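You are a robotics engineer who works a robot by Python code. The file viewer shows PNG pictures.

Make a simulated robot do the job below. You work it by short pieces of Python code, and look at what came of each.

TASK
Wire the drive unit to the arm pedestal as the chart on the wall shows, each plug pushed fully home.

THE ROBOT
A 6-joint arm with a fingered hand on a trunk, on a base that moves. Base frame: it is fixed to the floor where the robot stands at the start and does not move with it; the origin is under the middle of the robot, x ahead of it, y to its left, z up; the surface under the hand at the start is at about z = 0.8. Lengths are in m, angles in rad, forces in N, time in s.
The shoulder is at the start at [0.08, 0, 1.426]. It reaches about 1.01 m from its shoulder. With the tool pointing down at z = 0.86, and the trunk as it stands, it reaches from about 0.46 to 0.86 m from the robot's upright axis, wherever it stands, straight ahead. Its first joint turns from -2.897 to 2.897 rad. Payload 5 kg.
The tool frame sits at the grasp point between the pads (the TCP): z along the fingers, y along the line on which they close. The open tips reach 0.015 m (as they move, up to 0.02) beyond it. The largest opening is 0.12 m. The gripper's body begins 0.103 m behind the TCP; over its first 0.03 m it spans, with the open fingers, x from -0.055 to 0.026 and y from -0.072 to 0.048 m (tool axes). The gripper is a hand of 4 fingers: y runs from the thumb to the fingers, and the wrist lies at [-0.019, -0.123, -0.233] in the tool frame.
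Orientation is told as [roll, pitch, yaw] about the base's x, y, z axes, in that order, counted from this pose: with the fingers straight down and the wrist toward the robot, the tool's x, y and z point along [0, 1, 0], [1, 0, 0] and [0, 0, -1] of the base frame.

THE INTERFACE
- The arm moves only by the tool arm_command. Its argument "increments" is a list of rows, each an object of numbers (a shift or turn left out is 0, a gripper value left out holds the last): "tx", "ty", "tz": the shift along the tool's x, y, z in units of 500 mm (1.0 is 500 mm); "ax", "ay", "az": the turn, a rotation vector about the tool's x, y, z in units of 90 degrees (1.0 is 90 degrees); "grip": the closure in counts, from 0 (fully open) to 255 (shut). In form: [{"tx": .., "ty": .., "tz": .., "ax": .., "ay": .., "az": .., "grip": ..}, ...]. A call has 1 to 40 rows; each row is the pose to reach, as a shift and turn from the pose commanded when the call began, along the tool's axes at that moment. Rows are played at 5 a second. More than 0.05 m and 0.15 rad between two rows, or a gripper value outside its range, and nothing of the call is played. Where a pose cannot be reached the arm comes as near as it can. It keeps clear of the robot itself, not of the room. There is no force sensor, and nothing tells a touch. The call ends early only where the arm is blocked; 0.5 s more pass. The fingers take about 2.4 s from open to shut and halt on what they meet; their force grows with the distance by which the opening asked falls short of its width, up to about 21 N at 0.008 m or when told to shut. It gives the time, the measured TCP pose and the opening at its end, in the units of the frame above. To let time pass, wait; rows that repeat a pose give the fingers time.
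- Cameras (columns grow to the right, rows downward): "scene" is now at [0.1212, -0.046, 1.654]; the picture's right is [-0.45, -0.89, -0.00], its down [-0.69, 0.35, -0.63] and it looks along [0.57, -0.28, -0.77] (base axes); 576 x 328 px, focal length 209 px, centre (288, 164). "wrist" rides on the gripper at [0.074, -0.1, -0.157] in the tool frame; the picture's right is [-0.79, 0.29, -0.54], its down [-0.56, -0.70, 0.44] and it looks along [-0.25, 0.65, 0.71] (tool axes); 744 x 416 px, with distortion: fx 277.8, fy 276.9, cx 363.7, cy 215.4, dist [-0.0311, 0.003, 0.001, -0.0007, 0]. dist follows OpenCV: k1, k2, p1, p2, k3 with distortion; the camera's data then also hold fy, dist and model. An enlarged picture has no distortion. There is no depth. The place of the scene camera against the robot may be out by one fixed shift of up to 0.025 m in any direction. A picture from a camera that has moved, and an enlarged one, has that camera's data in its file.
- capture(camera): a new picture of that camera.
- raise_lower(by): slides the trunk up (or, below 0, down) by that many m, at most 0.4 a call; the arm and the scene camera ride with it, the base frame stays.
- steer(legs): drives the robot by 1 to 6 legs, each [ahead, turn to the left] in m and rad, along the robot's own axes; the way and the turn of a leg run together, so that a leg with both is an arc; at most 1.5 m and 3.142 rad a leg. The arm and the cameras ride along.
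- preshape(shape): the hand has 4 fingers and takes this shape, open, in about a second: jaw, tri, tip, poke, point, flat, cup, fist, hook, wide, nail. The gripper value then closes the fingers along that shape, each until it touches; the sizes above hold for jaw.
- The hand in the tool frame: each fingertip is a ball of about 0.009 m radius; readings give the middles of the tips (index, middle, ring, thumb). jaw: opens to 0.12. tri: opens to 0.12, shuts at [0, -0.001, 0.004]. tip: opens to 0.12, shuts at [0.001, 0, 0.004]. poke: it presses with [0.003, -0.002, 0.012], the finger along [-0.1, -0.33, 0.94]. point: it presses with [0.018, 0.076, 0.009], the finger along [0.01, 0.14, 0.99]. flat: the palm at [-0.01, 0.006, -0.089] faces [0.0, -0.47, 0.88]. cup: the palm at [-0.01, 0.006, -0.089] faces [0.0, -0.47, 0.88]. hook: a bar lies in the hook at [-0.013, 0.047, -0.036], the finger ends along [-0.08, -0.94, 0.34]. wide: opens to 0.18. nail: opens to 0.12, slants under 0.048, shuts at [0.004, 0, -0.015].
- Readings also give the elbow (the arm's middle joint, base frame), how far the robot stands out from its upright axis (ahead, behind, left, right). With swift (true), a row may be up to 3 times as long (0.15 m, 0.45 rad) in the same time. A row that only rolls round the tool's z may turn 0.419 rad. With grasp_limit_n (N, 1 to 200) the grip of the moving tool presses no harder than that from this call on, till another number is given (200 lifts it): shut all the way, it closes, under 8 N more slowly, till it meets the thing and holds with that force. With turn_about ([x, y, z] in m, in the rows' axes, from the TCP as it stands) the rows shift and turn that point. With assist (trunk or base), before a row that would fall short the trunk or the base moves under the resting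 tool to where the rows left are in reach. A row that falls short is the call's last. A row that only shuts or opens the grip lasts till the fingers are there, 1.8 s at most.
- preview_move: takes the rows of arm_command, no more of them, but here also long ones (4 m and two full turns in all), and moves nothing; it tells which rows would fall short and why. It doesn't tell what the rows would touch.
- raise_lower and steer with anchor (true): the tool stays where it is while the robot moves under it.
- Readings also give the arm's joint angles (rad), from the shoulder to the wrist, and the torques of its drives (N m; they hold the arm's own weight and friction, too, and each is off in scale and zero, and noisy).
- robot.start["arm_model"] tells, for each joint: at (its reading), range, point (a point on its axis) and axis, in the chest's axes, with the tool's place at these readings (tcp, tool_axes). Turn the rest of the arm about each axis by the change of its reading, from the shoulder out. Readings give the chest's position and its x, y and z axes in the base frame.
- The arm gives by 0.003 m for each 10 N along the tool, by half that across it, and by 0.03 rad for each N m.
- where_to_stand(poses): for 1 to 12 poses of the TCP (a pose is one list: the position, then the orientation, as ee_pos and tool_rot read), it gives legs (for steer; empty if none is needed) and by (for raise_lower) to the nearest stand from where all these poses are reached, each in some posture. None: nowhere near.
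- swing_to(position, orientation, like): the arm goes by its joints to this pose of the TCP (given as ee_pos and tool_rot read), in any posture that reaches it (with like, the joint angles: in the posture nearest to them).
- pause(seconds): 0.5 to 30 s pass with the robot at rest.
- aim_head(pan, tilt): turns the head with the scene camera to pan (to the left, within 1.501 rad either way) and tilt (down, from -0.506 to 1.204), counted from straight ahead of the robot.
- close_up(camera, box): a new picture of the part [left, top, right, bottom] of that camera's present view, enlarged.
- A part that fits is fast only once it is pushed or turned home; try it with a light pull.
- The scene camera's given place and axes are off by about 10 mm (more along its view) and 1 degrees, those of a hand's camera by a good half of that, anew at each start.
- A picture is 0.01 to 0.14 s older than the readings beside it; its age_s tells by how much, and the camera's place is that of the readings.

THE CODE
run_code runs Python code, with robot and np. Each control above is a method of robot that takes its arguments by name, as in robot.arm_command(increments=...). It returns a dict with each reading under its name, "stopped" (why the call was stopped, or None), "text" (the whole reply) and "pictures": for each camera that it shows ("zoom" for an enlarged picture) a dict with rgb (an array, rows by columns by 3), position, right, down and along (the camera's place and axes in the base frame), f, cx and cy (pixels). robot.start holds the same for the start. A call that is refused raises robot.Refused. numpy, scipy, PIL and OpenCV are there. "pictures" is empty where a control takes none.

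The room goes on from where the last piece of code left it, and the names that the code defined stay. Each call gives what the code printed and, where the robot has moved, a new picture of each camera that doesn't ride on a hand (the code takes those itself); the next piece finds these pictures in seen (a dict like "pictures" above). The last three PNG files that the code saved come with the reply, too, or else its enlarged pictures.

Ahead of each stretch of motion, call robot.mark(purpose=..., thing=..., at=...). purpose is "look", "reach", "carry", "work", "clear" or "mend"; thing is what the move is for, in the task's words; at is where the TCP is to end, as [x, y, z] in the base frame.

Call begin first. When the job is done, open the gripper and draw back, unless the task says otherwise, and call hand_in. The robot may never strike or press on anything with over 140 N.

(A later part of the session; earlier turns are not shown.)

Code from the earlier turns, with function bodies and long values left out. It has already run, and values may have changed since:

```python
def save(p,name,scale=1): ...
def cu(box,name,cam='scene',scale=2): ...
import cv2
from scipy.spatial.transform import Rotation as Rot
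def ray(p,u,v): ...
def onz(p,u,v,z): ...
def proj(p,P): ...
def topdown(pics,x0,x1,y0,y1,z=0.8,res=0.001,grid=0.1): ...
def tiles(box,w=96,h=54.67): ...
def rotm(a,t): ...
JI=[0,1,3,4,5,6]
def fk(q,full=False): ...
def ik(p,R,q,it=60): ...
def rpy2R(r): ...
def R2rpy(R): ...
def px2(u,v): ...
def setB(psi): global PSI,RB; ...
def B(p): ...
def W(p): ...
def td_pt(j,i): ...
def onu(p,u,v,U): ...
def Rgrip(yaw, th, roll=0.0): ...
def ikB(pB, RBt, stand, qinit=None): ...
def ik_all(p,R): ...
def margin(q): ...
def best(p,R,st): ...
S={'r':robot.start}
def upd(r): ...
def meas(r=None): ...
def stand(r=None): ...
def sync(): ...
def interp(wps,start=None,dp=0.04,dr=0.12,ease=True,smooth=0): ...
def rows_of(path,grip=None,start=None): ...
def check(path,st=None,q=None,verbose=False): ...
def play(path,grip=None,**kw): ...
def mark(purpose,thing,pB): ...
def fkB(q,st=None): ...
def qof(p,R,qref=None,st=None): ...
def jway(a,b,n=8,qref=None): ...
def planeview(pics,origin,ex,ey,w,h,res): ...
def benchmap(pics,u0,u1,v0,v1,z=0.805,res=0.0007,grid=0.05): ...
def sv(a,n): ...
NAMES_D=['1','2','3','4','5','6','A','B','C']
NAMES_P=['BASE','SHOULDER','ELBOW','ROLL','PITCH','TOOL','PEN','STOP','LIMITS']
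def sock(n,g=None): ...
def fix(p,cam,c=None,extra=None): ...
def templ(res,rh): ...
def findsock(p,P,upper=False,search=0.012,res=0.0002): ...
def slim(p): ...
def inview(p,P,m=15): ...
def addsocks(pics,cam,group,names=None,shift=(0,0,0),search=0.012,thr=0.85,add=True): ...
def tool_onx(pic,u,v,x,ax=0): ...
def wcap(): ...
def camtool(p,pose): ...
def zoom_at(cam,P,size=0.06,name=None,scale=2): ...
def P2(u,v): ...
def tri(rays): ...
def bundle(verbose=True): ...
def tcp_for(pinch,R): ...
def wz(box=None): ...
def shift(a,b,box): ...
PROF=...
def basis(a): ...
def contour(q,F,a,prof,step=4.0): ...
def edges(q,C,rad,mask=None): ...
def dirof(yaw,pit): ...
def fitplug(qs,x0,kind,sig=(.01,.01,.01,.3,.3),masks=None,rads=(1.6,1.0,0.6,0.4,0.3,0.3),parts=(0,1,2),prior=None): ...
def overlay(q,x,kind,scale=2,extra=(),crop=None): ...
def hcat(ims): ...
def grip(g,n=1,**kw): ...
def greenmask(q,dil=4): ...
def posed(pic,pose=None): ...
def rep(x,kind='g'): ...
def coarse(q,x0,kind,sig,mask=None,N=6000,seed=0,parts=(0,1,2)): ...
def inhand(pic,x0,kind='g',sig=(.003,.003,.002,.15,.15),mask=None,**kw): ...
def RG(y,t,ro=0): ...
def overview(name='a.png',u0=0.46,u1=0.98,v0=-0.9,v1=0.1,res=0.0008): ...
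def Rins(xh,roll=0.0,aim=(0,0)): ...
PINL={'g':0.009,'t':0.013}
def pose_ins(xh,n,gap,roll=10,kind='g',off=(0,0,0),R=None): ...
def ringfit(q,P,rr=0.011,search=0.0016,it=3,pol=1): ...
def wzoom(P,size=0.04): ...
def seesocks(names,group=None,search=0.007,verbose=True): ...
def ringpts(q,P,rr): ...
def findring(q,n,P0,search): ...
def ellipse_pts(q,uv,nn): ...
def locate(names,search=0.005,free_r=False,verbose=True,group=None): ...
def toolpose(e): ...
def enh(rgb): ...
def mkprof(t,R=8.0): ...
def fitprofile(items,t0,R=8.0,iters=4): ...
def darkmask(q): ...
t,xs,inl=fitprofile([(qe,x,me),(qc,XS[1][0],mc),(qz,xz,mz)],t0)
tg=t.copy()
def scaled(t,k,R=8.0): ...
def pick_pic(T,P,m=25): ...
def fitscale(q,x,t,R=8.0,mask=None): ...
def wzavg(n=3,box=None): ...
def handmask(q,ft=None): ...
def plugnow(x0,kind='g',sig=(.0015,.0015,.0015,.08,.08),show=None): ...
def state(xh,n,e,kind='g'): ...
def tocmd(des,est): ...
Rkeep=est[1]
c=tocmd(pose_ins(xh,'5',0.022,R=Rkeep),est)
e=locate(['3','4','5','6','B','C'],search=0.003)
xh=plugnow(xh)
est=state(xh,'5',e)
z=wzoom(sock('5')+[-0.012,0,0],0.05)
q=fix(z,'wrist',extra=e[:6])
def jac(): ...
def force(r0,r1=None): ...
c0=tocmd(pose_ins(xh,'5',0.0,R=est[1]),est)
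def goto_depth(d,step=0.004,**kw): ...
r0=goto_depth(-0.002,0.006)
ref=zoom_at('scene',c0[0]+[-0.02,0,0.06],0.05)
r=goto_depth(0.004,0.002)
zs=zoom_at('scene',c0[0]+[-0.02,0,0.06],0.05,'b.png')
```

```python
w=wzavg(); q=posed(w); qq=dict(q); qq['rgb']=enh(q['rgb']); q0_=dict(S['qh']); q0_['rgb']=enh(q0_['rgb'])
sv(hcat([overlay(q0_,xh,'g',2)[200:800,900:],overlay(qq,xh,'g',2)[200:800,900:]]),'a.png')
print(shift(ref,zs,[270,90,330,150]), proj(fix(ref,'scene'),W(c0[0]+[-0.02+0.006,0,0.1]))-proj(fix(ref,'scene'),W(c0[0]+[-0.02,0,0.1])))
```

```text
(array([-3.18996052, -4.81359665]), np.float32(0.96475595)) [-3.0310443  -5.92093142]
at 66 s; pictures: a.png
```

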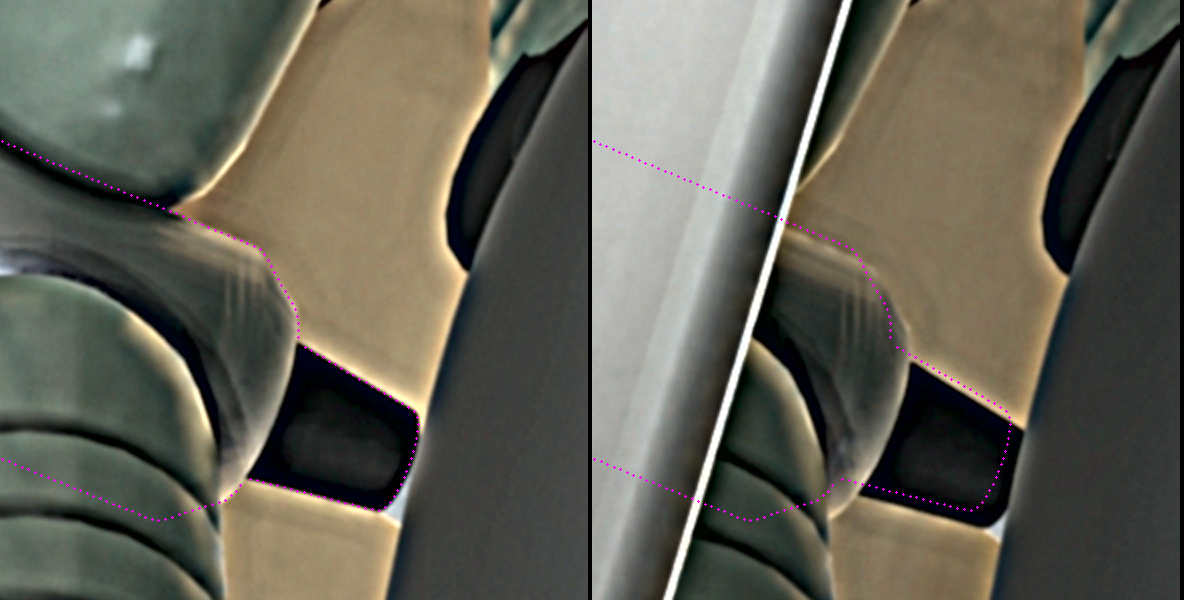

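```python
def probe(d,step=0.0015,show=None):
    r=goto_depth(d,step); F=force(r0); zs=robot.close_up(camera='scene',box=S['refbox'])['pictures']['zoom']
    sh,sc=shift(ref,zs,S['refpatch']); q=fix(ref,'scene'); Pm=c0[0]+[-0.02,0,0.1]; du=proj(q,W(Pm+[0.001,0,0]))-proj(q,W(Pm))
    print('cmd %.1f hand %.1f'%(d*1e3,-2+sh@du/(du@du)),'F',F.round(1),r['joint torques'],r['fingertips'][0],r['fingertips'][3])
    if show:
        w=wzavg(2); q=posed(w); q['rgb']=enh(q['rgb']); sv(overlay(q,xh,'g',2)[200:800,900:],show)
    return r
def boxof(z):
    k=z['f']/209.0; base=robot.capture(camera='scene')['pictures']['scene']; k=z['f']/base['f']; l=base['cx']-z['cx']/k; t_=base['cy']-z['cy']/k
    return [float(l),float(t_),float(l+576/k),float(t_+328/k)]
S['refbox']=boxof(ref); S['refpatch']=[270,90,330,150]
zt_=robot.close_up(camera='scene',box=S['refbox'])['pictures']['zoom']; print(ref['cx'],ref['cy'],ref['f'],zt_['cx'],zt_['cy'],zt_['f'])
r=probe(0.007,show='a.png')
```

```text
505.7 162.5 1255.4 505.9 162.5 1254.8
t 67.1 at [ 0.8853 -0.3962  0.8424] err mm [-0.1  1.8 -1. ] mrad [-0.9 -0.5 -2.8] open 0.0058
cmd 7.0 hand 4.5 F [ 5.6 -1.5 -0. ] [0.2, 24.39, 0.33, 10.97, -1.08, 1.82, 0.2] [0.0049, 0.0094, -0.0148] [0.0014, -0.0172, -0.0169]
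at 67 s; pictures: scene, a.png
```

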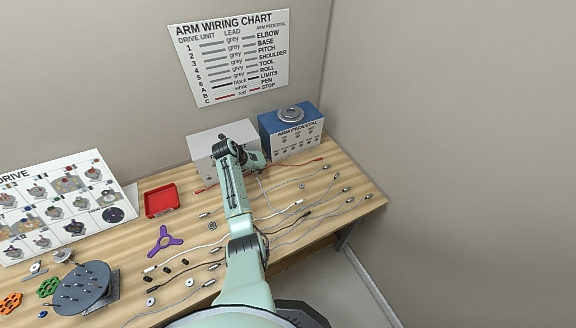

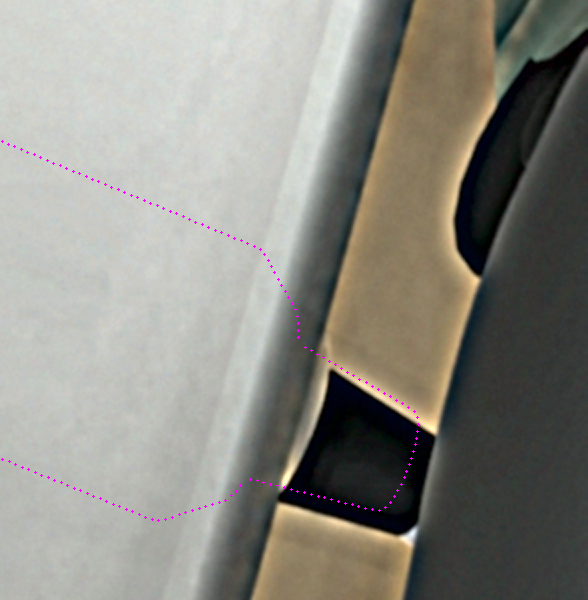

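```python
r=probe(0.010,show='a.png'); save(wcap(),'b.png',1)
```

```text
t 68.0 at [ 0.8866 -0.3966  0.8443] err mm [-1.8  1.3  0.9] mrad [-0.9 -0.5 -2.8] open 0.006
cmd 10.0 hand 6.5 F [ 7.6 -1.4 -0.7] [-0.57, 25.09, 0.27, 10.8, -0.99, 2.25, 0.27] [0.0049, 0.0094, -0.0148] [0.0022, -0.0161, -0.0175]
at 68 s; pictures: scene, a.png, b.png
```

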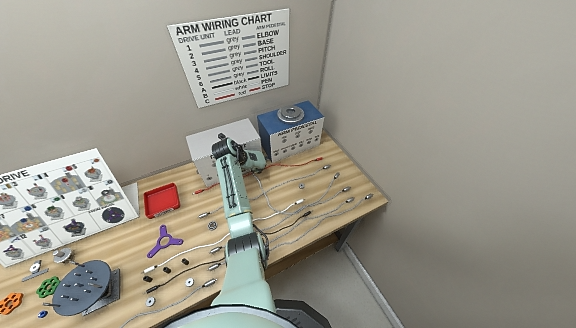

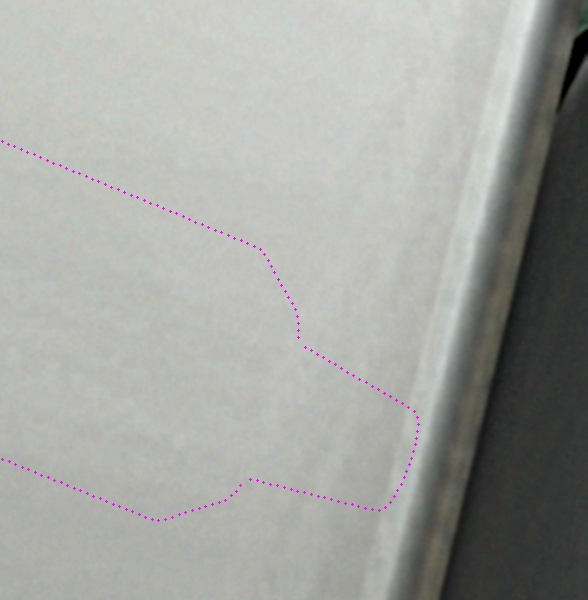

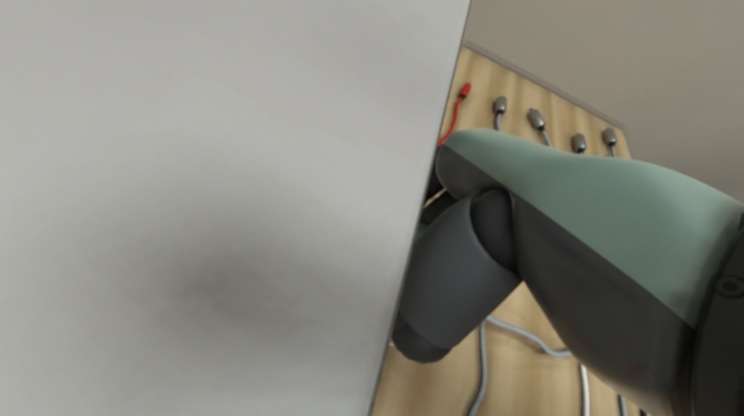

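```python
r=probe(0.013); r=probe(0.016)
```

```text
t 68.8 at [ 0.8884 -0.3966  0.8425] err mm [-3.1  1.4 -0.9] mrad [-0.9 -0.5 -2.8] open 0.006
cmd 13.0 hand 9.5 F [ 8.9 -2.  -0.7] [-0.12, 26.68, 0.21, 10.72, -0.96, 2.51, 0.33] [0.0049, 0.0094, -0.0148] [0.0015, -0.0155, -0.0171]
t 69.4 at [ 0.8919 -0.3945  0.8428] err mm [-2.5  3.5 -0.6] mrad [-0.9 -0.5 -2.8] open 0.006
cmd 16.0 hand 12.3 F [ 8.5 -1.3  1.1] [-0.6, 27.26, 0.16, 11.56, -0.99, 2.59, 0.34] [0.0049, 0.0094, -0.0148] [0.0015, -0.0155, -0.0171]
at 69 s; pictures: scene, 249_zoom.png, 251_zoom.png
```

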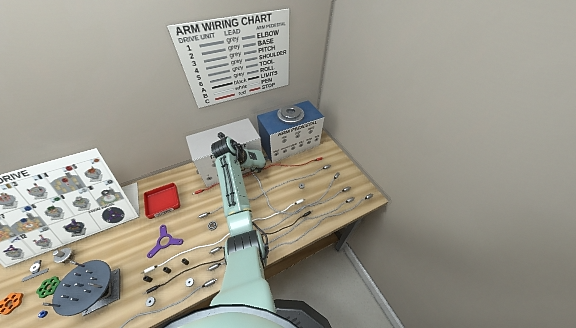

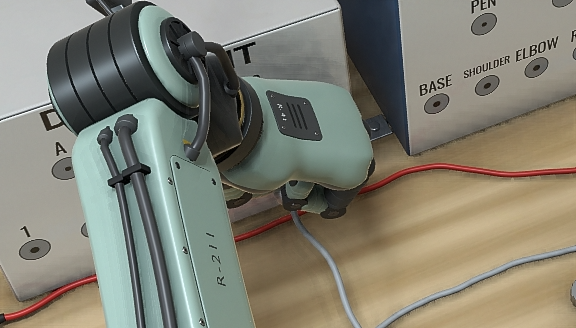

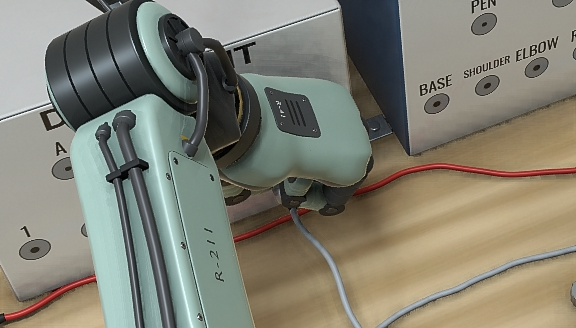

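```python
z16=robot.close_up(camera='scene',box=S['refbox'])['pictures']['zoom']
r=probe(0.019); z19=robot.close_up(camera='scene',box=S['refbox'])['pictures']['zoom']
def crop(z,b,k=4): return cv2.resize(z['rgb'][b[1]:b[3],b[0]:b[2]],None,fx=k,fy=k,interpolation=cv2.INTER_CUBIC)
sv(hcat([crop(z,(260,170,380,328),3) for z in (ref,zs,z16,z19)]),'a.png')
```

```text
t 70.3 at [ 0.8956 -0.3962  0.8425] err mm [-1.9  1.8 -0.9] mrad [-0.9 -2.4 -3.2] open 0.0064
cmd 19.0 hand 15.7 F [ 9.7 -2.  -0.7] [-0.3, 27.2, 0.33, 10.78, -0.95, 2.69, 0.4] [0.0049, 0.0094, -0.0148] [0.0023, -0.0166, -0.0171]
at 70 s; pictures: scene, a.png
```

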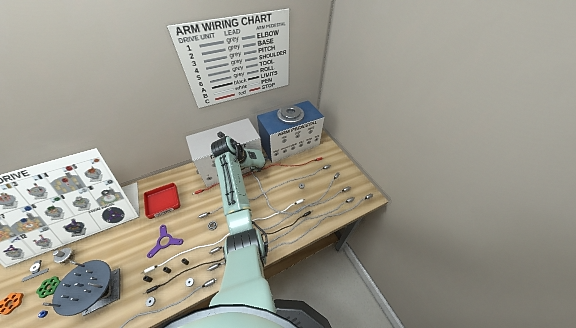

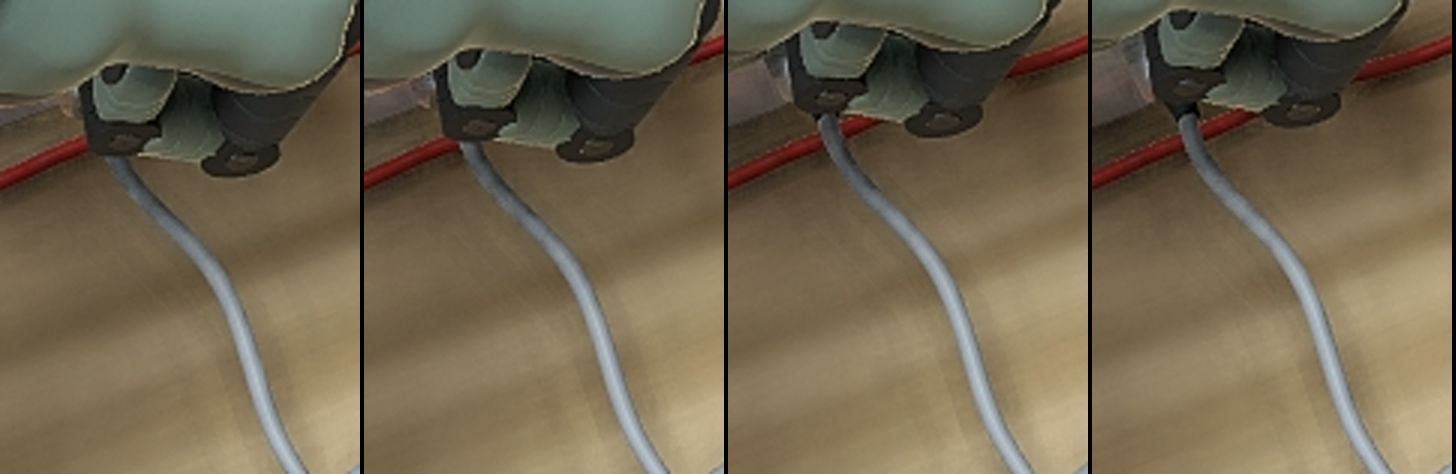

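```python
def scenefix(z,names):
    """scene picture re-registered on the sockets it shows"""
    q=fix(z,'scene'); d=[]
    for n in names:
        if not inview(q,sock(n),18): continue
        Q,sc,_=findsock(q,sock(n),(NAMES_D+NAMES_P).index(n)%9>=6,0.004)
        if sc>0.85: d.append(proj(q,W(Q))-proj(q,W(sock(n))))
    if d: m=np.mean(d,0); q['cx']=q['cx']+m[0]; q['cy']=q['cy']+m[1]
    print('reg',np.round(d,1).tolist()); return q
q=scenefix(z19,NAMES_D+NAMES_P); x5=np.r_[sock('5'),0,0]
sv(hcat([overlay(q,x5,'g',10,crop=(sock('5')-[0.03,0,0],600,700)),overlay(q,x5-[0.007,0,0,0,0],'g',10,crop=(sock('5')-[0.03,0,0],600,700))]),'a.png')
```

```text
reg [[1.1, 0.7], [0.8, 0.7], [0.6, 0.7], [0.5, 0.8], [0.5, 1.0]]
at 70 s; pictures: a.png
```

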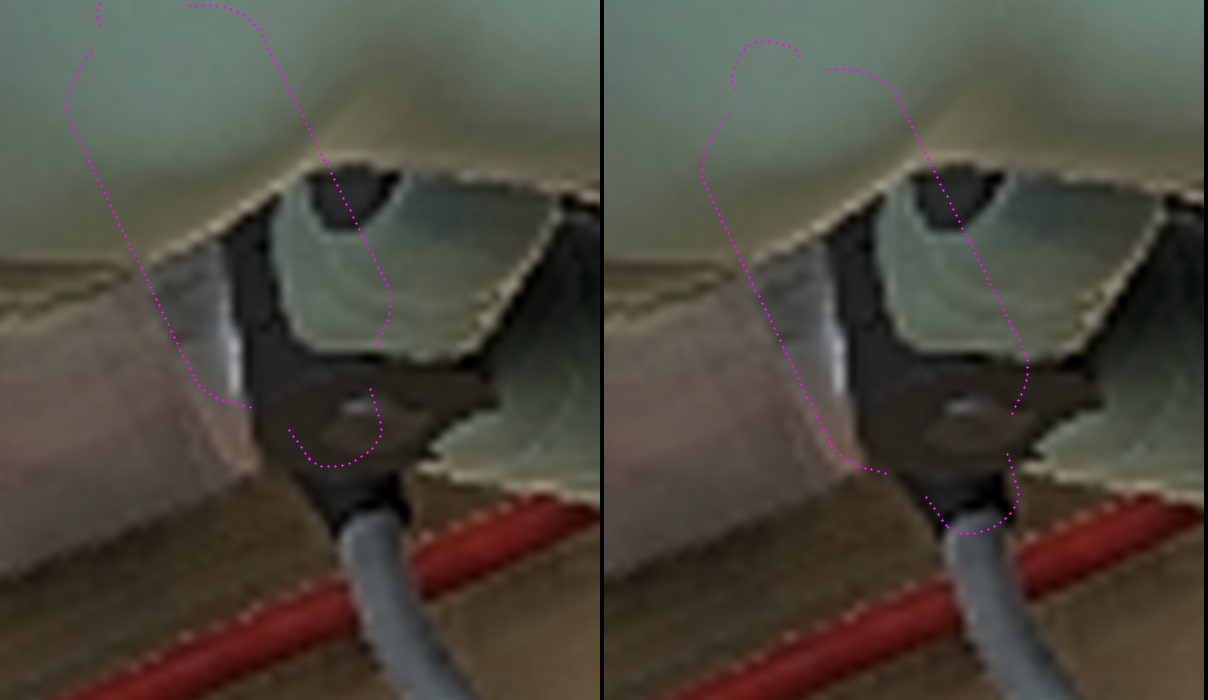

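```python
ims=[]
for z,dep in ((ref,-2),(zs,2),(z16,2.4),(z19,2.4)):
    q=scenefix(z,['1','BASE','SHOULDER','PEN']); q['rgb']=enh(q['rgb']); ims.append(overlay(q,x5+[(dep-9)*1e-3,0,0,0,0],'g',9,crop=(sock('5')-[0.035,0,0],400,600)))
sv(hcat(ims),'a.png')
```

```text
reg [[1.1, 0.7], [0.8, 0.8], [0.6, 0.8], [0.5, 1.1]]
reg [[1.1, 0.7], [0.8, 0.8], [0.6, 0.8], [0.5, 1.1]]
reg [[1.0, 0.7], [0.8, 0.7], [0.6, 0.7], [0.5, 1.1]]
reg [[1.1, 0.7], [0.8, 0.7], [0.6, 0.7], [0.5, 1.0]]
at 70 s; pictures: a.png
```

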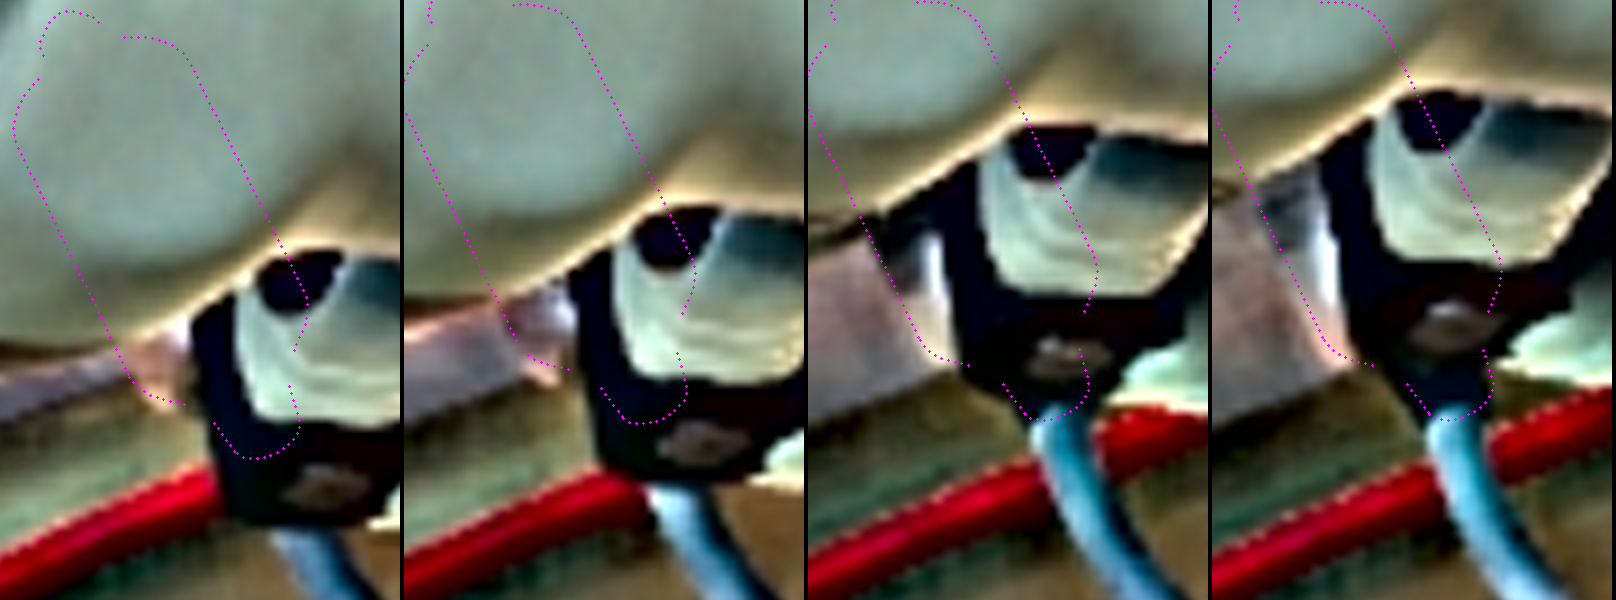

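```python
def tailview(dep=2.4,n='5',kind='g',names=('1','BASE','SHOULDER','PEN')):
    z=robot.close_up(camera='scene',box=S['refbox'])['pictures']['zoom']; q=scenefix(z,names)
    return overlay(q,np.r_[sock(n)+[dep*1e-3-PINL[kind],0,0],0,0],kind,9,crop=(sock(n)-[0.035,0,0],400,600))
r=grip(255,n=2,grasp_limit_n=200); print(force(r0).round(1)); i1=tailview()
r=probe(0.021,0.001); i2=tailview()
sv(hcat([i1,i2]),'a.png')
```

```text
t 71.1 open 0.0049 [0.0049, 0.0094, -0.0148] [0.0016, -0.017, -0.0166] None
[ 6.5 -1.8 -1.5]
reg [[1.0, 0.7], [0.8, 0.8], [0.6, 0.8], [0.5, 1.1]]
t 71.6 at [ 0.8956 -0.3962  0.844 ] err mm [-3.9  1.8  0.6] mrad [-0.8 -0.5 -1.8] open 0.0041
cmd 21.0 hand 16.5 F [10.5 -2.  -0.4] [-0.68, 27.68, 0.1, 10.98, -1.03, 2.93, 0.4] [0.008, 0.0099, -0.0138] [0.0016, -0.0159, -0.016]
reg [[1.1, 0.8], [0.9, 0.8], [0.7, 0.8], [0.6, 1.1]]
at 72 s; pictures: scene, a.png
```

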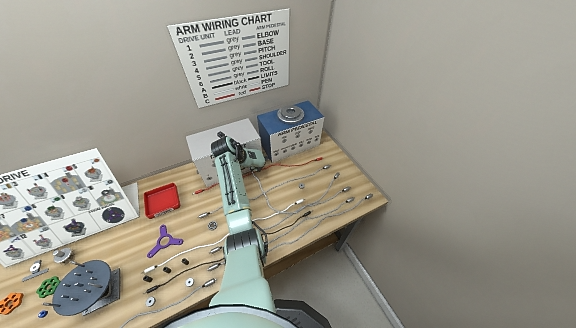

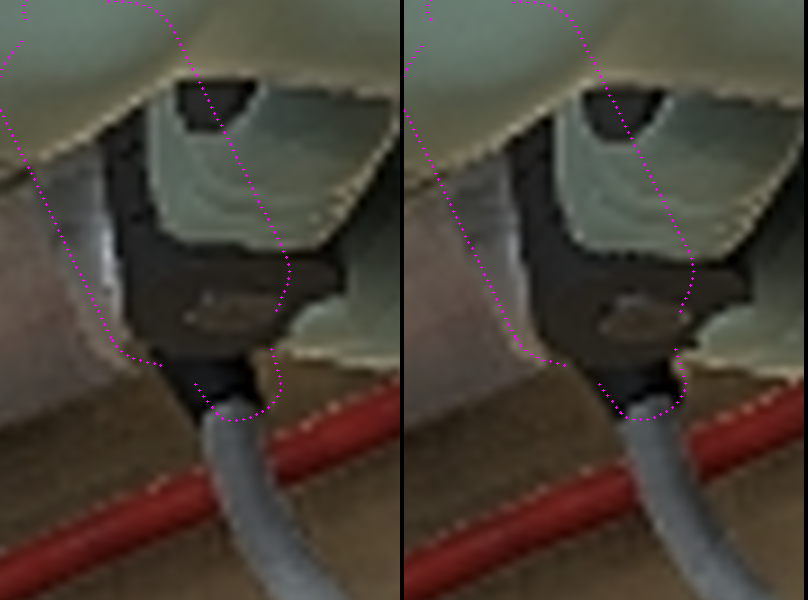

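```python
mark('mend','grey lead plug into socket 5',c0[0]+[0.006,0,0])
r=goto_depth(0.013,0.004,grasp_limit_n=12); print(force(r0).round(1)); i1=tailview()
r=probe(0.010); i2=tailview()
r=probe(0.007); i3=tailview()
sv(hcat([i1,i2,i3]),'a.png')
```

```text
t 72.5 at [ 0.8945 -0.395   0.8427] err mm [ 3.1  2.9 -0.7] mrad [-0.9 -2.4 -0.2] open 0.0048
[-1.5 -2.1  0.1]
reg [[1.1, 0.7], [0.9, 0.7], [0.7, 0.8], [0.6, 1.1]]
t 73.2 at [ 0.8921 -0.3947  0.8438] err mm [3.7 3.2 0.4] mrad [-0.9 -2.4 -0.2] open 0.0048
cmd 10.0 hand 12.7 F [-3.6 -1.9 -0.7] [1.98, 19.55, 0.29, 8.95, -1.65, -0.48, -0.14] [0.0062, 0.0104, -0.0136] [0.0053, -0.0163, -0.0158]
reg [[1.1, 0.6], [0.8, 0.6], [0.6, 0.7], [0.6, 1.0]]
t 74.1 at [ 0.8864 -0.398   0.8431] err mm [ 1.  -0.1 -0.3] mrad [-1.8  1.5 -1.5] open 0.0042
cmd 7.0 hand 6.8 F [ 0.7 -0.1 -0. ] [0.25, 22.21, 0.25, 9.92, -0.98, 0.58, -0.04] [0.0062, 0.0104, -0.0136] [0.0069, -0.0174, -0.0155]
reg [[1.0, 0.8], [0.8, 0.8], [0.6, 0.8], [0.5, 1.1]]
at 74 s; pictures: scene, a.png
```

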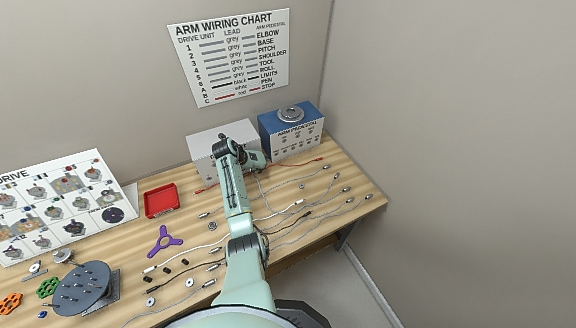

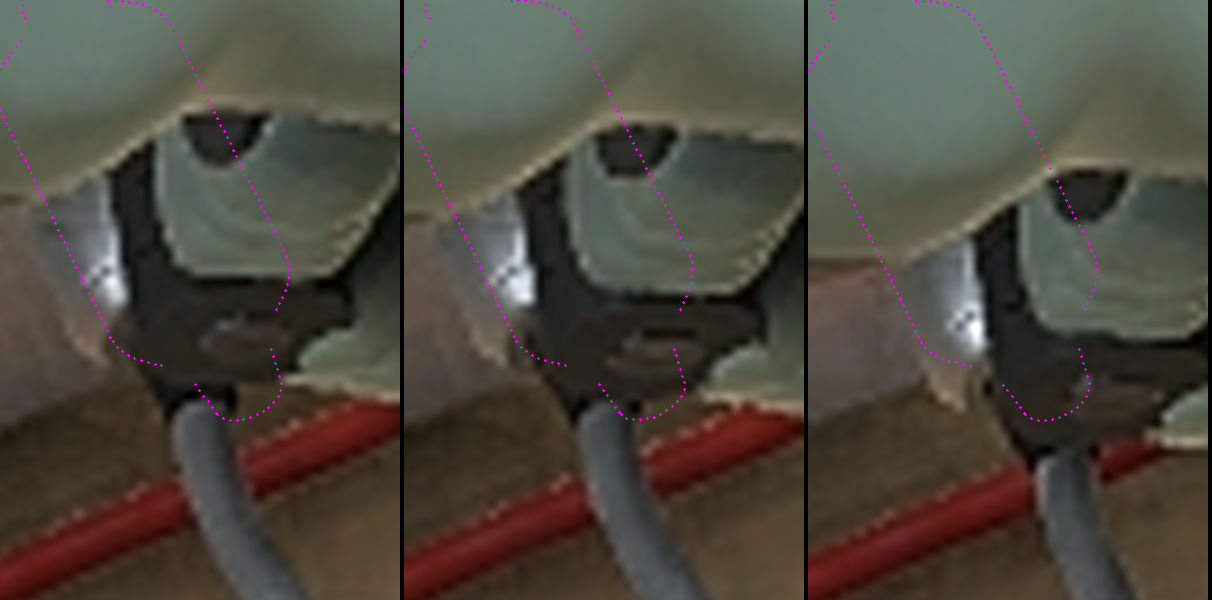

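```python
mark('mend','grey lead plug into socket 5',c0[0]+[-0.022,0,0])
r=goto_depth(-0.022,0.01)
x0=xh.copy(); x0[:3]-=0.009*dirof(*xh[3:])
xh2=plugnow(x0,sig=(.003,.002,.002,.12,.12),show='a.png')
e=locate(['3','4','5','6','B','C'],search=0.003); est=state(xh2,'5',e)
```

```text
t 75.5 at [ 0.8582 -0.3975  0.8453] err mm [1.8 0.5 1.9] mrad [-1.8 -0.4 -1.8] open 0.0047
face [10.8 -3.2 -6.5] yaw,tilt [-0.8 12.3] pinch s 7.6 off [-1.5 -0.1  6.9]
  n 124 inl 0.90 sc 0.69 tips [0.0053, 0.01, -0.0141] [0.0046, -0.0161, -0.0159]
  rings [('3', 60, 0.37), ('4', 60, 0.35), ('5', 60, 0.28), ('6', 58, 0.26), ('B', 60, 0.19), ('C', 59, 0.24)] corr [ 0.2 -0.5  0.2  1.6 -1.2 -2.7] r 11.052 b 0.12
tip-socket [-30.9  -1.    0.3] dir deg [-1.7  2.7] p-cmd [1.6 1.  0.5] rot [-2.4 -1.8 -3.3]
at 75 s; pictures: scene, a.png
```

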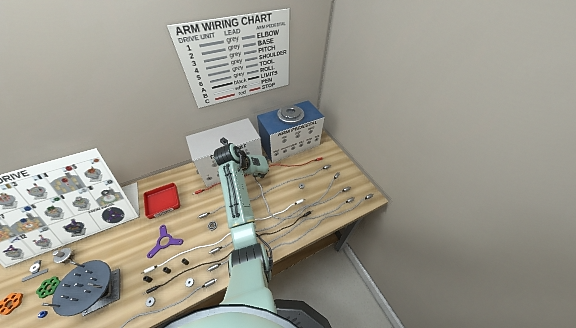

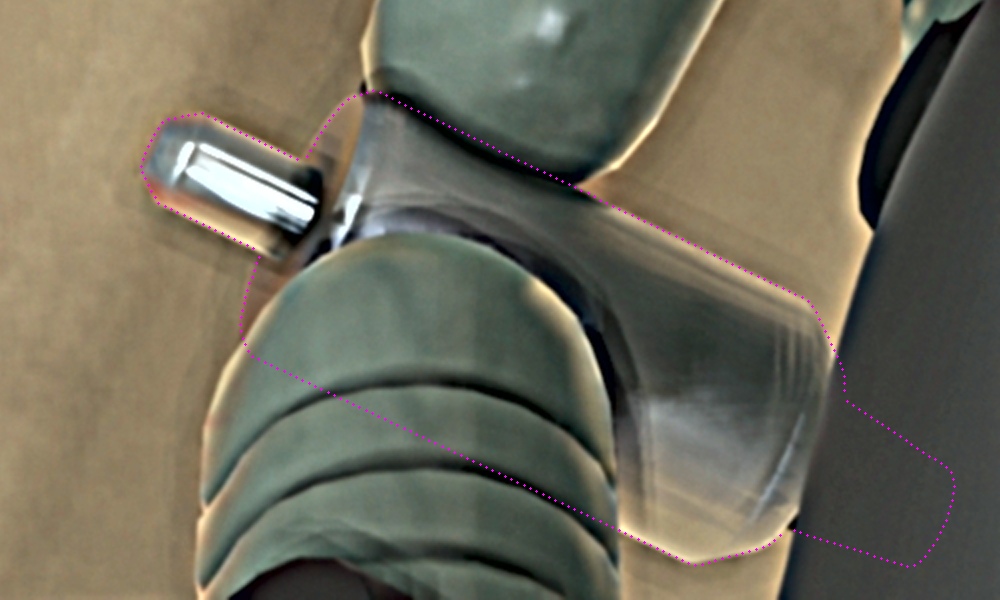

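```python
xh=xh2
c=tocmd(pose_ins(xh,'5',0.024,roll=10,off=(0,0.0003,0)),est)
mark('work','grey lead plug into socket 5',c[0]+[0.03,0,0]); r=play(interp([(c[0],c[1],0.004)],ease=False))
e=locate(['3','4','5','6','B','C'],search=0.003); xh=plugnow(xh); est=state(xh,'5',e)
c0=tocmd(pose_ins(xh,'5',0.0,R=est[1],off=(0,0.0003,0)),est)
r0=goto_depth(-0.002,0.006); ref=robot.close_up(camera='scene',box=S['refbox'])['pictures']['zoom']; S['refpatch']=[265,80,325,140]; i0=tailview(-2)
r=probe(0.004,0.002); i1=tailview(2)
r=probe(0.008,0.002); i2=tailview(4)
r=grip(255,grasp_limit_n=200)
r=probe(0.011,0.0015); i3=tailview(5)
sv(hcat([i0,i1,i2,i3]),'a.png')
```

```text
t 76.2 at [ 0.8642 -0.3957  0.8431] err mm [ 1.2  1.4 -0.9] mrad [ 2.  -0.8 -1.8] open 0.0047
face [10.9 -3.1 -6.3] yaw,tilt [-0.4 13. ] pinch s 7.8 off [-1.6 -0.   7. ]
  n 122 inl 0.93 sc 0.70 tips [0.0053, 0.01, -0.0141] [0.0046, -0.0161, -0.0159]
Traceback (most recent call last):
  File "code56", line 4, in <module>
    e=locate(['3','4','5','6','B','C'],search=0.003); xh=plugnow(xh); est=state(xh,'5',e)
                                                                          ~~~~~^^^^^^^^^^
  File "code43", line 12, in state
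    p,R=toolpose(e); a=R@dirof(*xh[3:]); tip=p+R@xh[:3]+PINL[kind]*a
        ~~~~~~~~^^^
  File "code39", line 75, in toolpose
    q=fix(S['wb'],'wrist',extra=e[:6]); q0=posed(S['wb']); Rc=RB.T@np.stack([q['right'],q['down'],q['along']],1); Rt=RB.T@np.stack([q0['right'],q0['down'],q0['along']],1)
                                ~^^^^
TypeError: 'NoneType' object is not subscriptable
at 76 s; pictures: scene, 293_zoom.png, 294_zoom.png, 295_zoom.png
```

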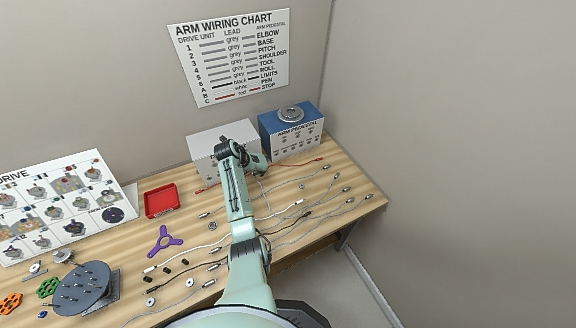

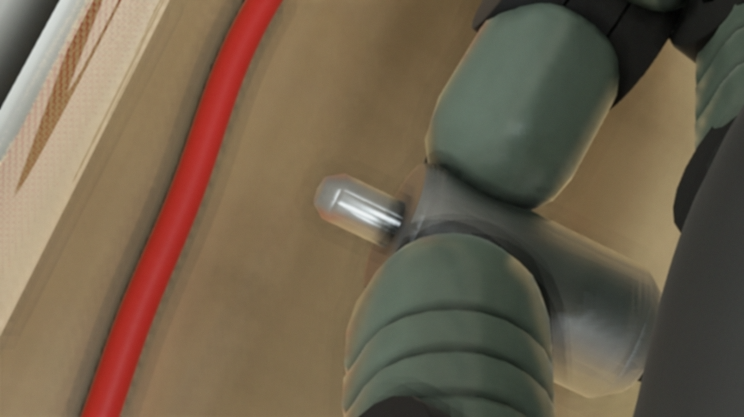

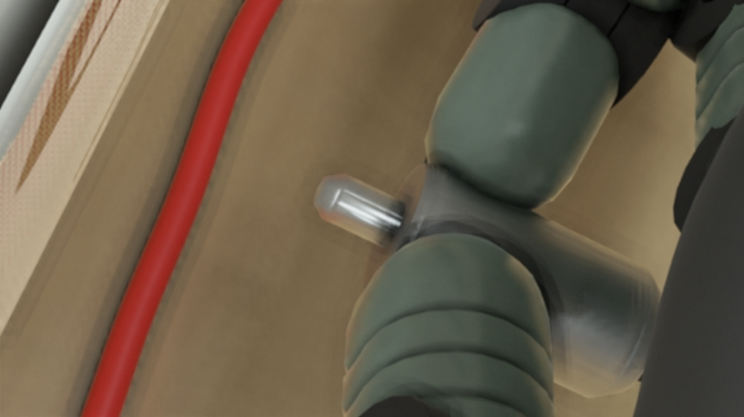

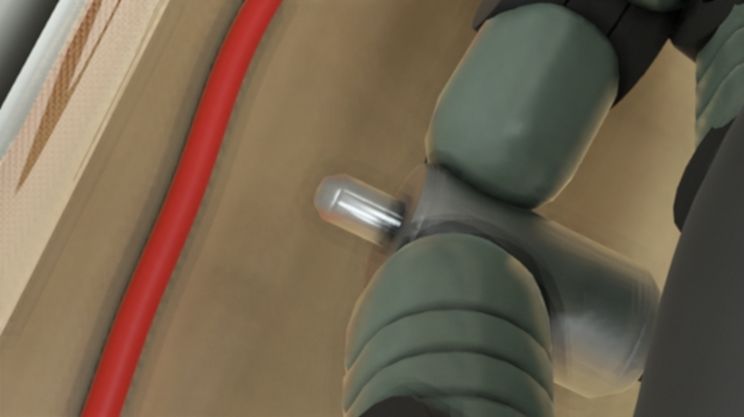

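```python
est=pose_ins(xh2,'5',0.024,roll=10,off=(0,0.0003,0))
c0=tocmd(pose_ins(xh,'5',0.0,R=est[1],off=(0,0.0003,0)),est)
r0=goto_depth(-0.002,0.006); ref=robot.close_up(camera='scene',box=S['refbox'])['pictures']['zoom']; S['refpatch']=[265,80,325,140]; i0=tailview(-2)
r=probe(0.004,0.002); i1=tailview(2)
r=probe(0.008,0.002); i2=tailview(4)
r=grip(255,grasp_limit_n=200)
r=probe(0.011,0.0015); i3=tailview(5)
sv(hcat([i0,i1,i2,i3]),'a.png')
```

```text
t 77.2 at [ 0.8859 -0.3964  0.8437] err mm [ 1.1  0.6 -0.5] mrad [ 2.  -0.8 -1.8] open 0.0048
reg [[1.1, 0.8], [0.8, 0.8], [0.6, 0.8], [0.5, 1.2]]
t 78.3 at [ 0.8906 -0.3959  0.8429] err mm [-0.3  1.1 -1.3] mrad [ 2.  -2.8 -4.2] open 0.0048
cmd 4.0 hand 2.2 F [ 3.5  0.7 -1.1] [-1.46, 23.76, 0.33, 9.89, -0.6, 1.1, 0.04] [0.0053, 0.01, -0.0141] [0.0032, -0.0172, -0.0161]
reg [[1.1, 0.7], [0.9, 0.7], [0.7, 0.8], [0.6, 1.1]]
t 79.1 at [ 0.8944 -0.3958  0.8439] err mm [-0.4  1.2 -0.3] mrad [ 2.  -2.8 -4.2] open 0.0047
cmd 8.0 hand 6.1 F [ 6.7  0.4 -0.1] [-1.86, 26.48, 0.32, 10.62, -0.59, 1.95, 0.19] [0.0061, 0.01, -0.0143] [0.0024, -0.0164, -0.0152]
reg [[1.1, 0.8], [0.9, 0.8], [0.7, 0.8], [0.6, 1.1]]
t 79.7 open 0.0034 [0.004, 0.0107, -0.0141] [0.0007, -0.0161, -0.0161] None
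t 80.3 at [ 0.8958 -0.397   0.8445] err mm [-2.   0.   0.3] mrad [ 1.  -2.8 -1.2] open 0.0032
cmd 11.0 hand 7.8 F [ 7.6 -0.8 -1.8] [-1.11, 25.7, 0.29, 10.35, -0.68, 2.11, 0.2] [0.004, 0.0107, -0.0141] [0.0007, -0.0161, -0.0161]
reg [[1.3, 0.7], [1.0, 0.7], [0.8, 0.8], [0.7, 1.1]]
at 80 s; pictures: scene, a.png
```

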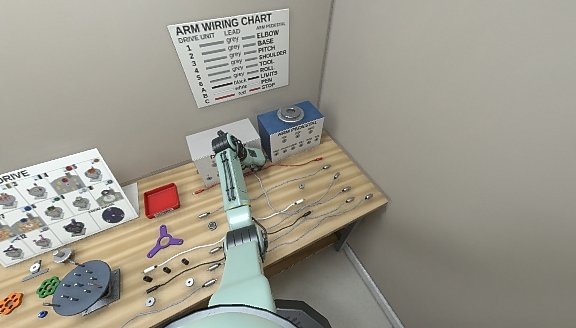

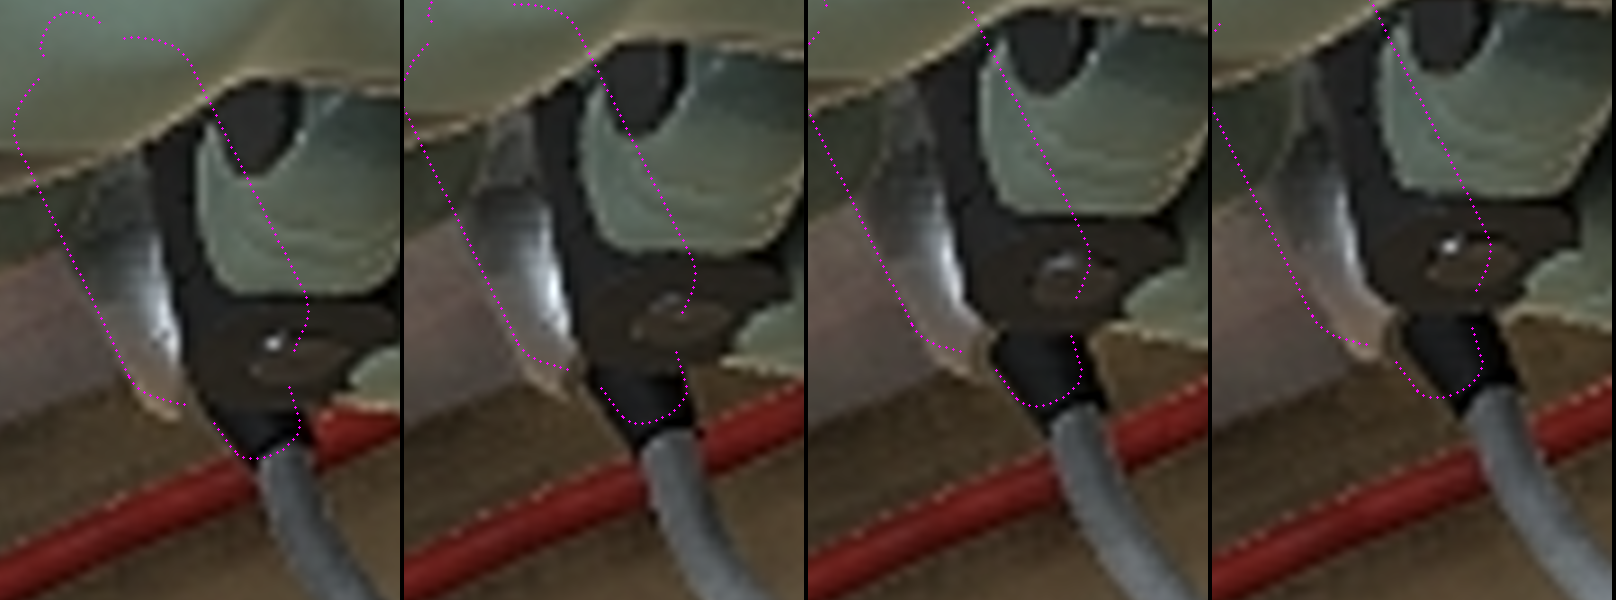

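```python
r=probe(0.014,0.0015); i1=tailview(7)
r=probe(0.017,0.0015); i2=tailview(9)
sv(hcat([i1,i2]),'a.png')
```

```text
t 81.1 at [ 0.8954 -0.396   0.8433] err mm [-5.4  1.  -0.9] mrad [ 2.  -2.8 -6.2] open 0.003
cmd 14.0 hand 8.4 F [14.2 -0.3 -1.7] [-2.51, 29.31, 0.31, 11.48, -0.21, 3.77, 0.33] [0.0069, 0.0085, -0.0141] [0.0007, -0.0161, -0.0161]
reg [[1.1, 0.8], [0.9, 0.8], [0.7, 0.9], [0.6, 1.2]]
t 81.7 at [ 0.8959 -0.3961  0.8433] err mm [-7.9  1.  -0.9] mrad [ 2.  -2.8 -8.2] open 0.003
cmd 17.0 hand 9.4 F [18.4 -0.3 -1.8] [-3.47, 31.74, 0.2, 11.97, -0.06, 4.83, 0.44] [0.0069, 0.0102, -0.0136] [0.0004, -0.0155, -0.0156]
reg [[1.1, 0.8], [0.9, 0.8], [0.7, 0.8], [0.6, 1.2]]
at 82 s; pictures: scene, a.png
```

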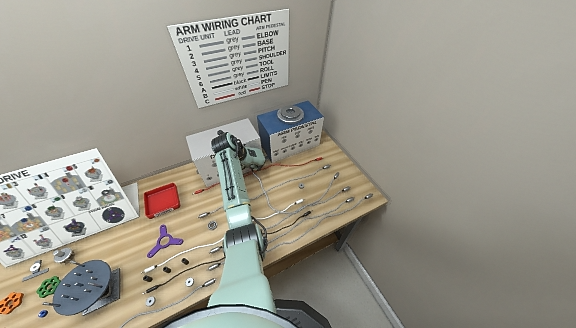

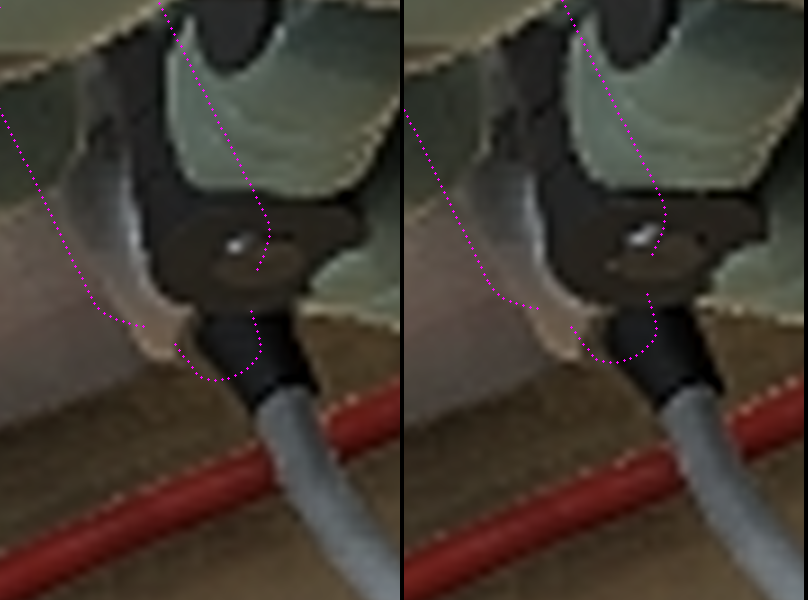

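```python
mark('mend','grey lead plug into socket 5',c0[0]+[-0.005,0,0])
r=goto_depth(0.0065,0.004); print(force(r0).round(1))
r=grip(206); i1=tailview(4)
BIAS=np.array([0.0014,0.001,0.0003])   # true minus commanded
PIN=np.array([0.0035,-0.0005,-0.0155])
Rg=RG(0,25,5); pg=tcp_for(sock('5')+[-0.0045-0.019,0,0],Rg)-BIAS
r=play(interp([(pg,Rg,0.005)],dr=0.06))
e=locate(['3','4','6','B','C'],search=0.003)
p,R=toolpose(e); print('p-cmd',((p-S['cmd'][0])*1e3).round(1))
w=wzavg(); q=fix(w,'wrist',extra=e[:6]); m=handmask(q)
xc,sc=coarse(q,np.r_[sock('5')-[0.0045,0,0],0,0],'g',(.002,.001,.001,.05,.05),m,parts=(1,2)); xw,info=fitplug([q],xc,'g',masks=[m],rads=(.6,.4,.3,.25),parts=(1,2)); print('face-socket',((xw[:3]-sock('5'))*1e3).round(1),np.degrees(xw[3:]).round(1),info['inl'],sc)
q['rgb']=enh(q['rgb']); sv(overlay(q,xw,'g',2,extra=[sock('5')]),'a.png')
```

```text
t 82.8 at [ 0.8952 -0.3956  0.8447] err mm [1.8 1.5 0.5] mrad [ 3.  -3.8 -5.4] open 0.003
[-0.3  1.3  0.7]
t 84.3 open 0.0248 [0.0039, 0.0222, -0.014] [0.0031, -0.0215, -0.0166] None
reg [[1.1, 0.7], [0.8, 0.8], [0.6, 0.8], [0.5, 1.1]]
t 86.0 at [ 0.8859 -0.3945  0.8369] err mm [ 0.6  0.4 -0.8] mrad [-0.3  1.3 -2.4] open 0.0244
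  rings [('3', 46, 0.27), ('4', 60, 0.42), ('6', 60, 0.28), ('B', 60, 0.28), ('C', 60, 0.23)] corr [ 0.2  0.3  0.8  0.9  2.6 -1.3] r 11.024 b 0.18
p-cmd [1.  1.5 0.3]
face-socket [-5.7  0.7  0.6] [-0.3  4.7] 0.9444444444444444 0.903517633612348
at 86 s; pictures: scene, a.png
```

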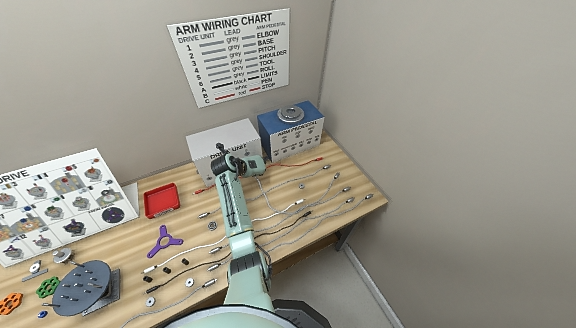

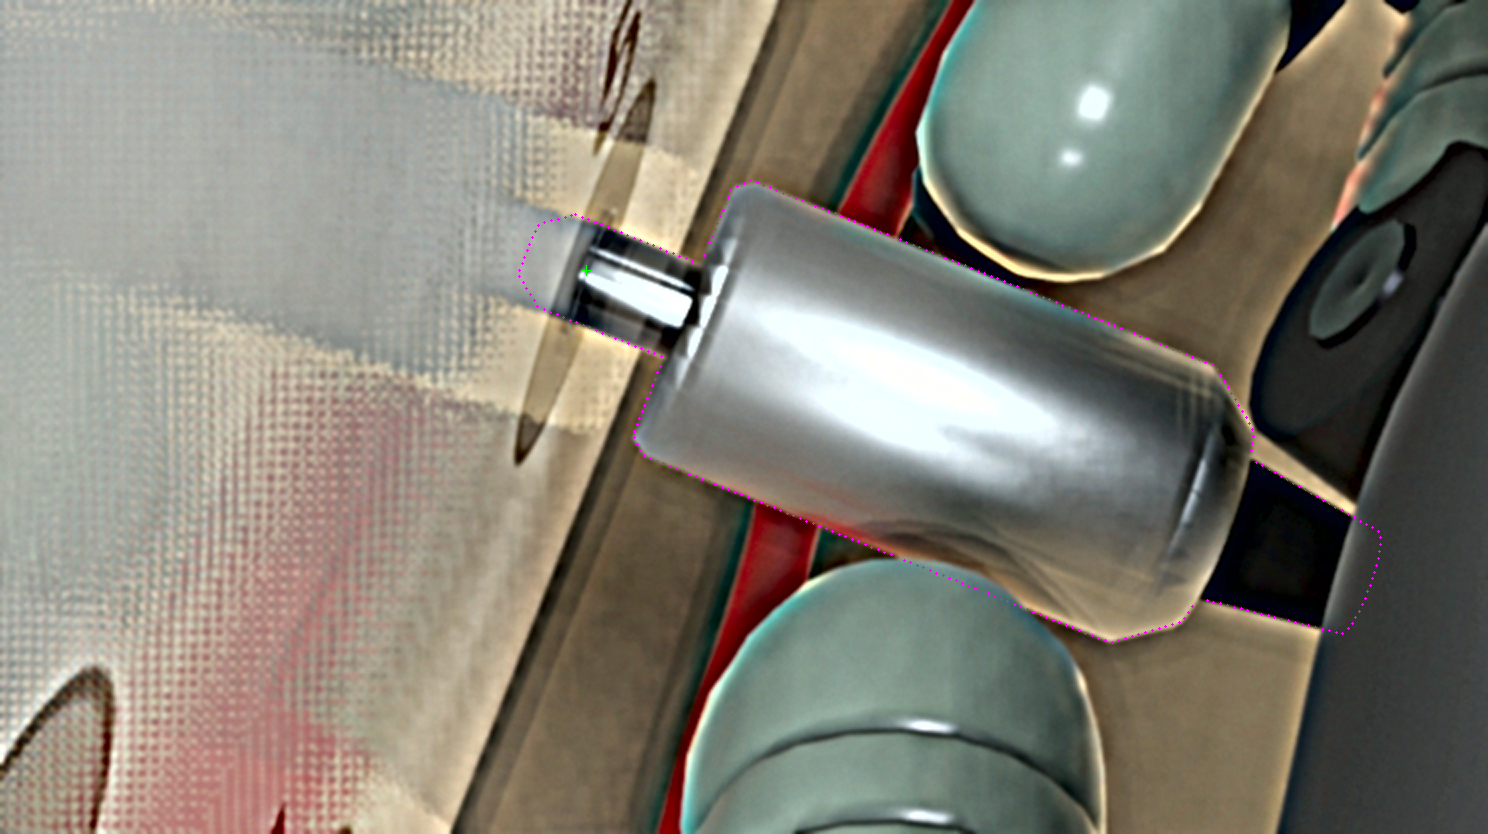

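```python
PROF['g']=scaled(tg,0.996)
mark('work','grey lead plug into socket 5',pg+[0.003,0,0])
pg=pg+[-0.004,-0.0003,-0.0022]
r=play([(pg,Rg)]); r=grip(255,grasp_limit_n=200); r0=r
def gapnow(n,kind='g',x0=None,names=None,show=None):
    i=(NAMES_D+NAMES_P).index(n); names=names or [m for m in (NAMES_D if i<9 else NAMES_P) if m!=n and abs(sock(m)[1]-sock(n)[1])<0.1 and m not in DONE]
    e=locate(names,search=0.003,verbose=False)
    if e is None: e=np.zeros(8); print('no rings')
    w=wzavg(2); q=fix(w,'wrist',extra=e[:6]); m=handmask(q)
    x0=np.r_[sock(n)-[0.003,0,0],0,0] if x0 is None else x0
    xc,sc=coarse(q,x0,kind,(.003,.001,.001,.05,.05),m,parts=(1,2)); xw,info=fitplug([q],xc,kind,masks=[m],rads=(.6,.4,.3,.25),parts=(1,2))
    p,R=toolpose(e); ft=np.array(S['r']['fingertips']); c=p+R@((ft[0]+ft[3])/2); a=dirof(*xw[3:]); s=(xw[:3]-c)@a
    print('  face-socket',((xw[:3]-sock(n))*1e3).round(1),'yaw,pitch',np.degrees(xw[3:]).round(1),'inl %.2f'%info['inl'],'s %.1f'%(s*1e3),'off',((xw[:3]-s*a-c)*1e3).round(1),'p-cmd',((p-S['cmd'][0])*1e3).round(1))
    q['rgb']=enh(q['rgb']); S['im']=overlay(q,xw,kind,1,extra=[sock(n)])[:,150:]
    if show: sv(S['im'],show)
    return xw
DONE=[]
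xw=gapnow('5'); ims=[S['im']]
for d in (0.005,0.010):
    r=play(interp([(pg+[d,0,0.0018],Rg,0.0018)],ease=False)); print('F',force(r0).round(1)); xw=gapnow('5'); ims.append(S['im'])
sv(hcat(ims),'a.png')
```

```text
t 86.5 at [ 0.8828 -0.3944  0.8355] err mm [ 1.5  0.9 -0. ] mrad [-3.3  0.3 -0.5] open 0.0244
t 88.0 open 0.01 [0.0053, 0.0121, -0.0148] [0.0026, -0.0153, -0.0183] None
  face-socket [-6.   0.7  0.7] yaw,pitch [-0.8  2.3] inl 0.92 s 22.4 off [-0.   0.3  1. ] p-cmd [ 0.5  1.1 -0. ]
t 88.9 at [ 0.882  -0.3966  0.8363] err mm [-4.3 -1.3 -1. ] mrad [  0.8   3.3 -10.2] open 0.0088
F [7.5 3.2 1.7]
  face-socket [-5.7 -0.5  0. ] yaw,pitch [4.8 2.4] inl 0.97 s 21.0 off [ 0.1 -1.2  0.1] p-cmd [-3.7 -1.  -1.6]
t 89.9 at [ 0.8866 -0.3964  0.836 ] err mm [-4.7 -1.1 -1.3] mrad [  0.7   1.3 -10.4] open 0.0081
F [12.2  2.3  0.6]
  face-socket [-4.4 -0.4  0.3] yaw,pitch [4.6 2.4] inl 0.92 s 18.9 off [ 0.1 -0.8 -0.4] p-cmd [-5.2 -1.2 -1.2]
at 90 s; pictures: scene, a.png
```

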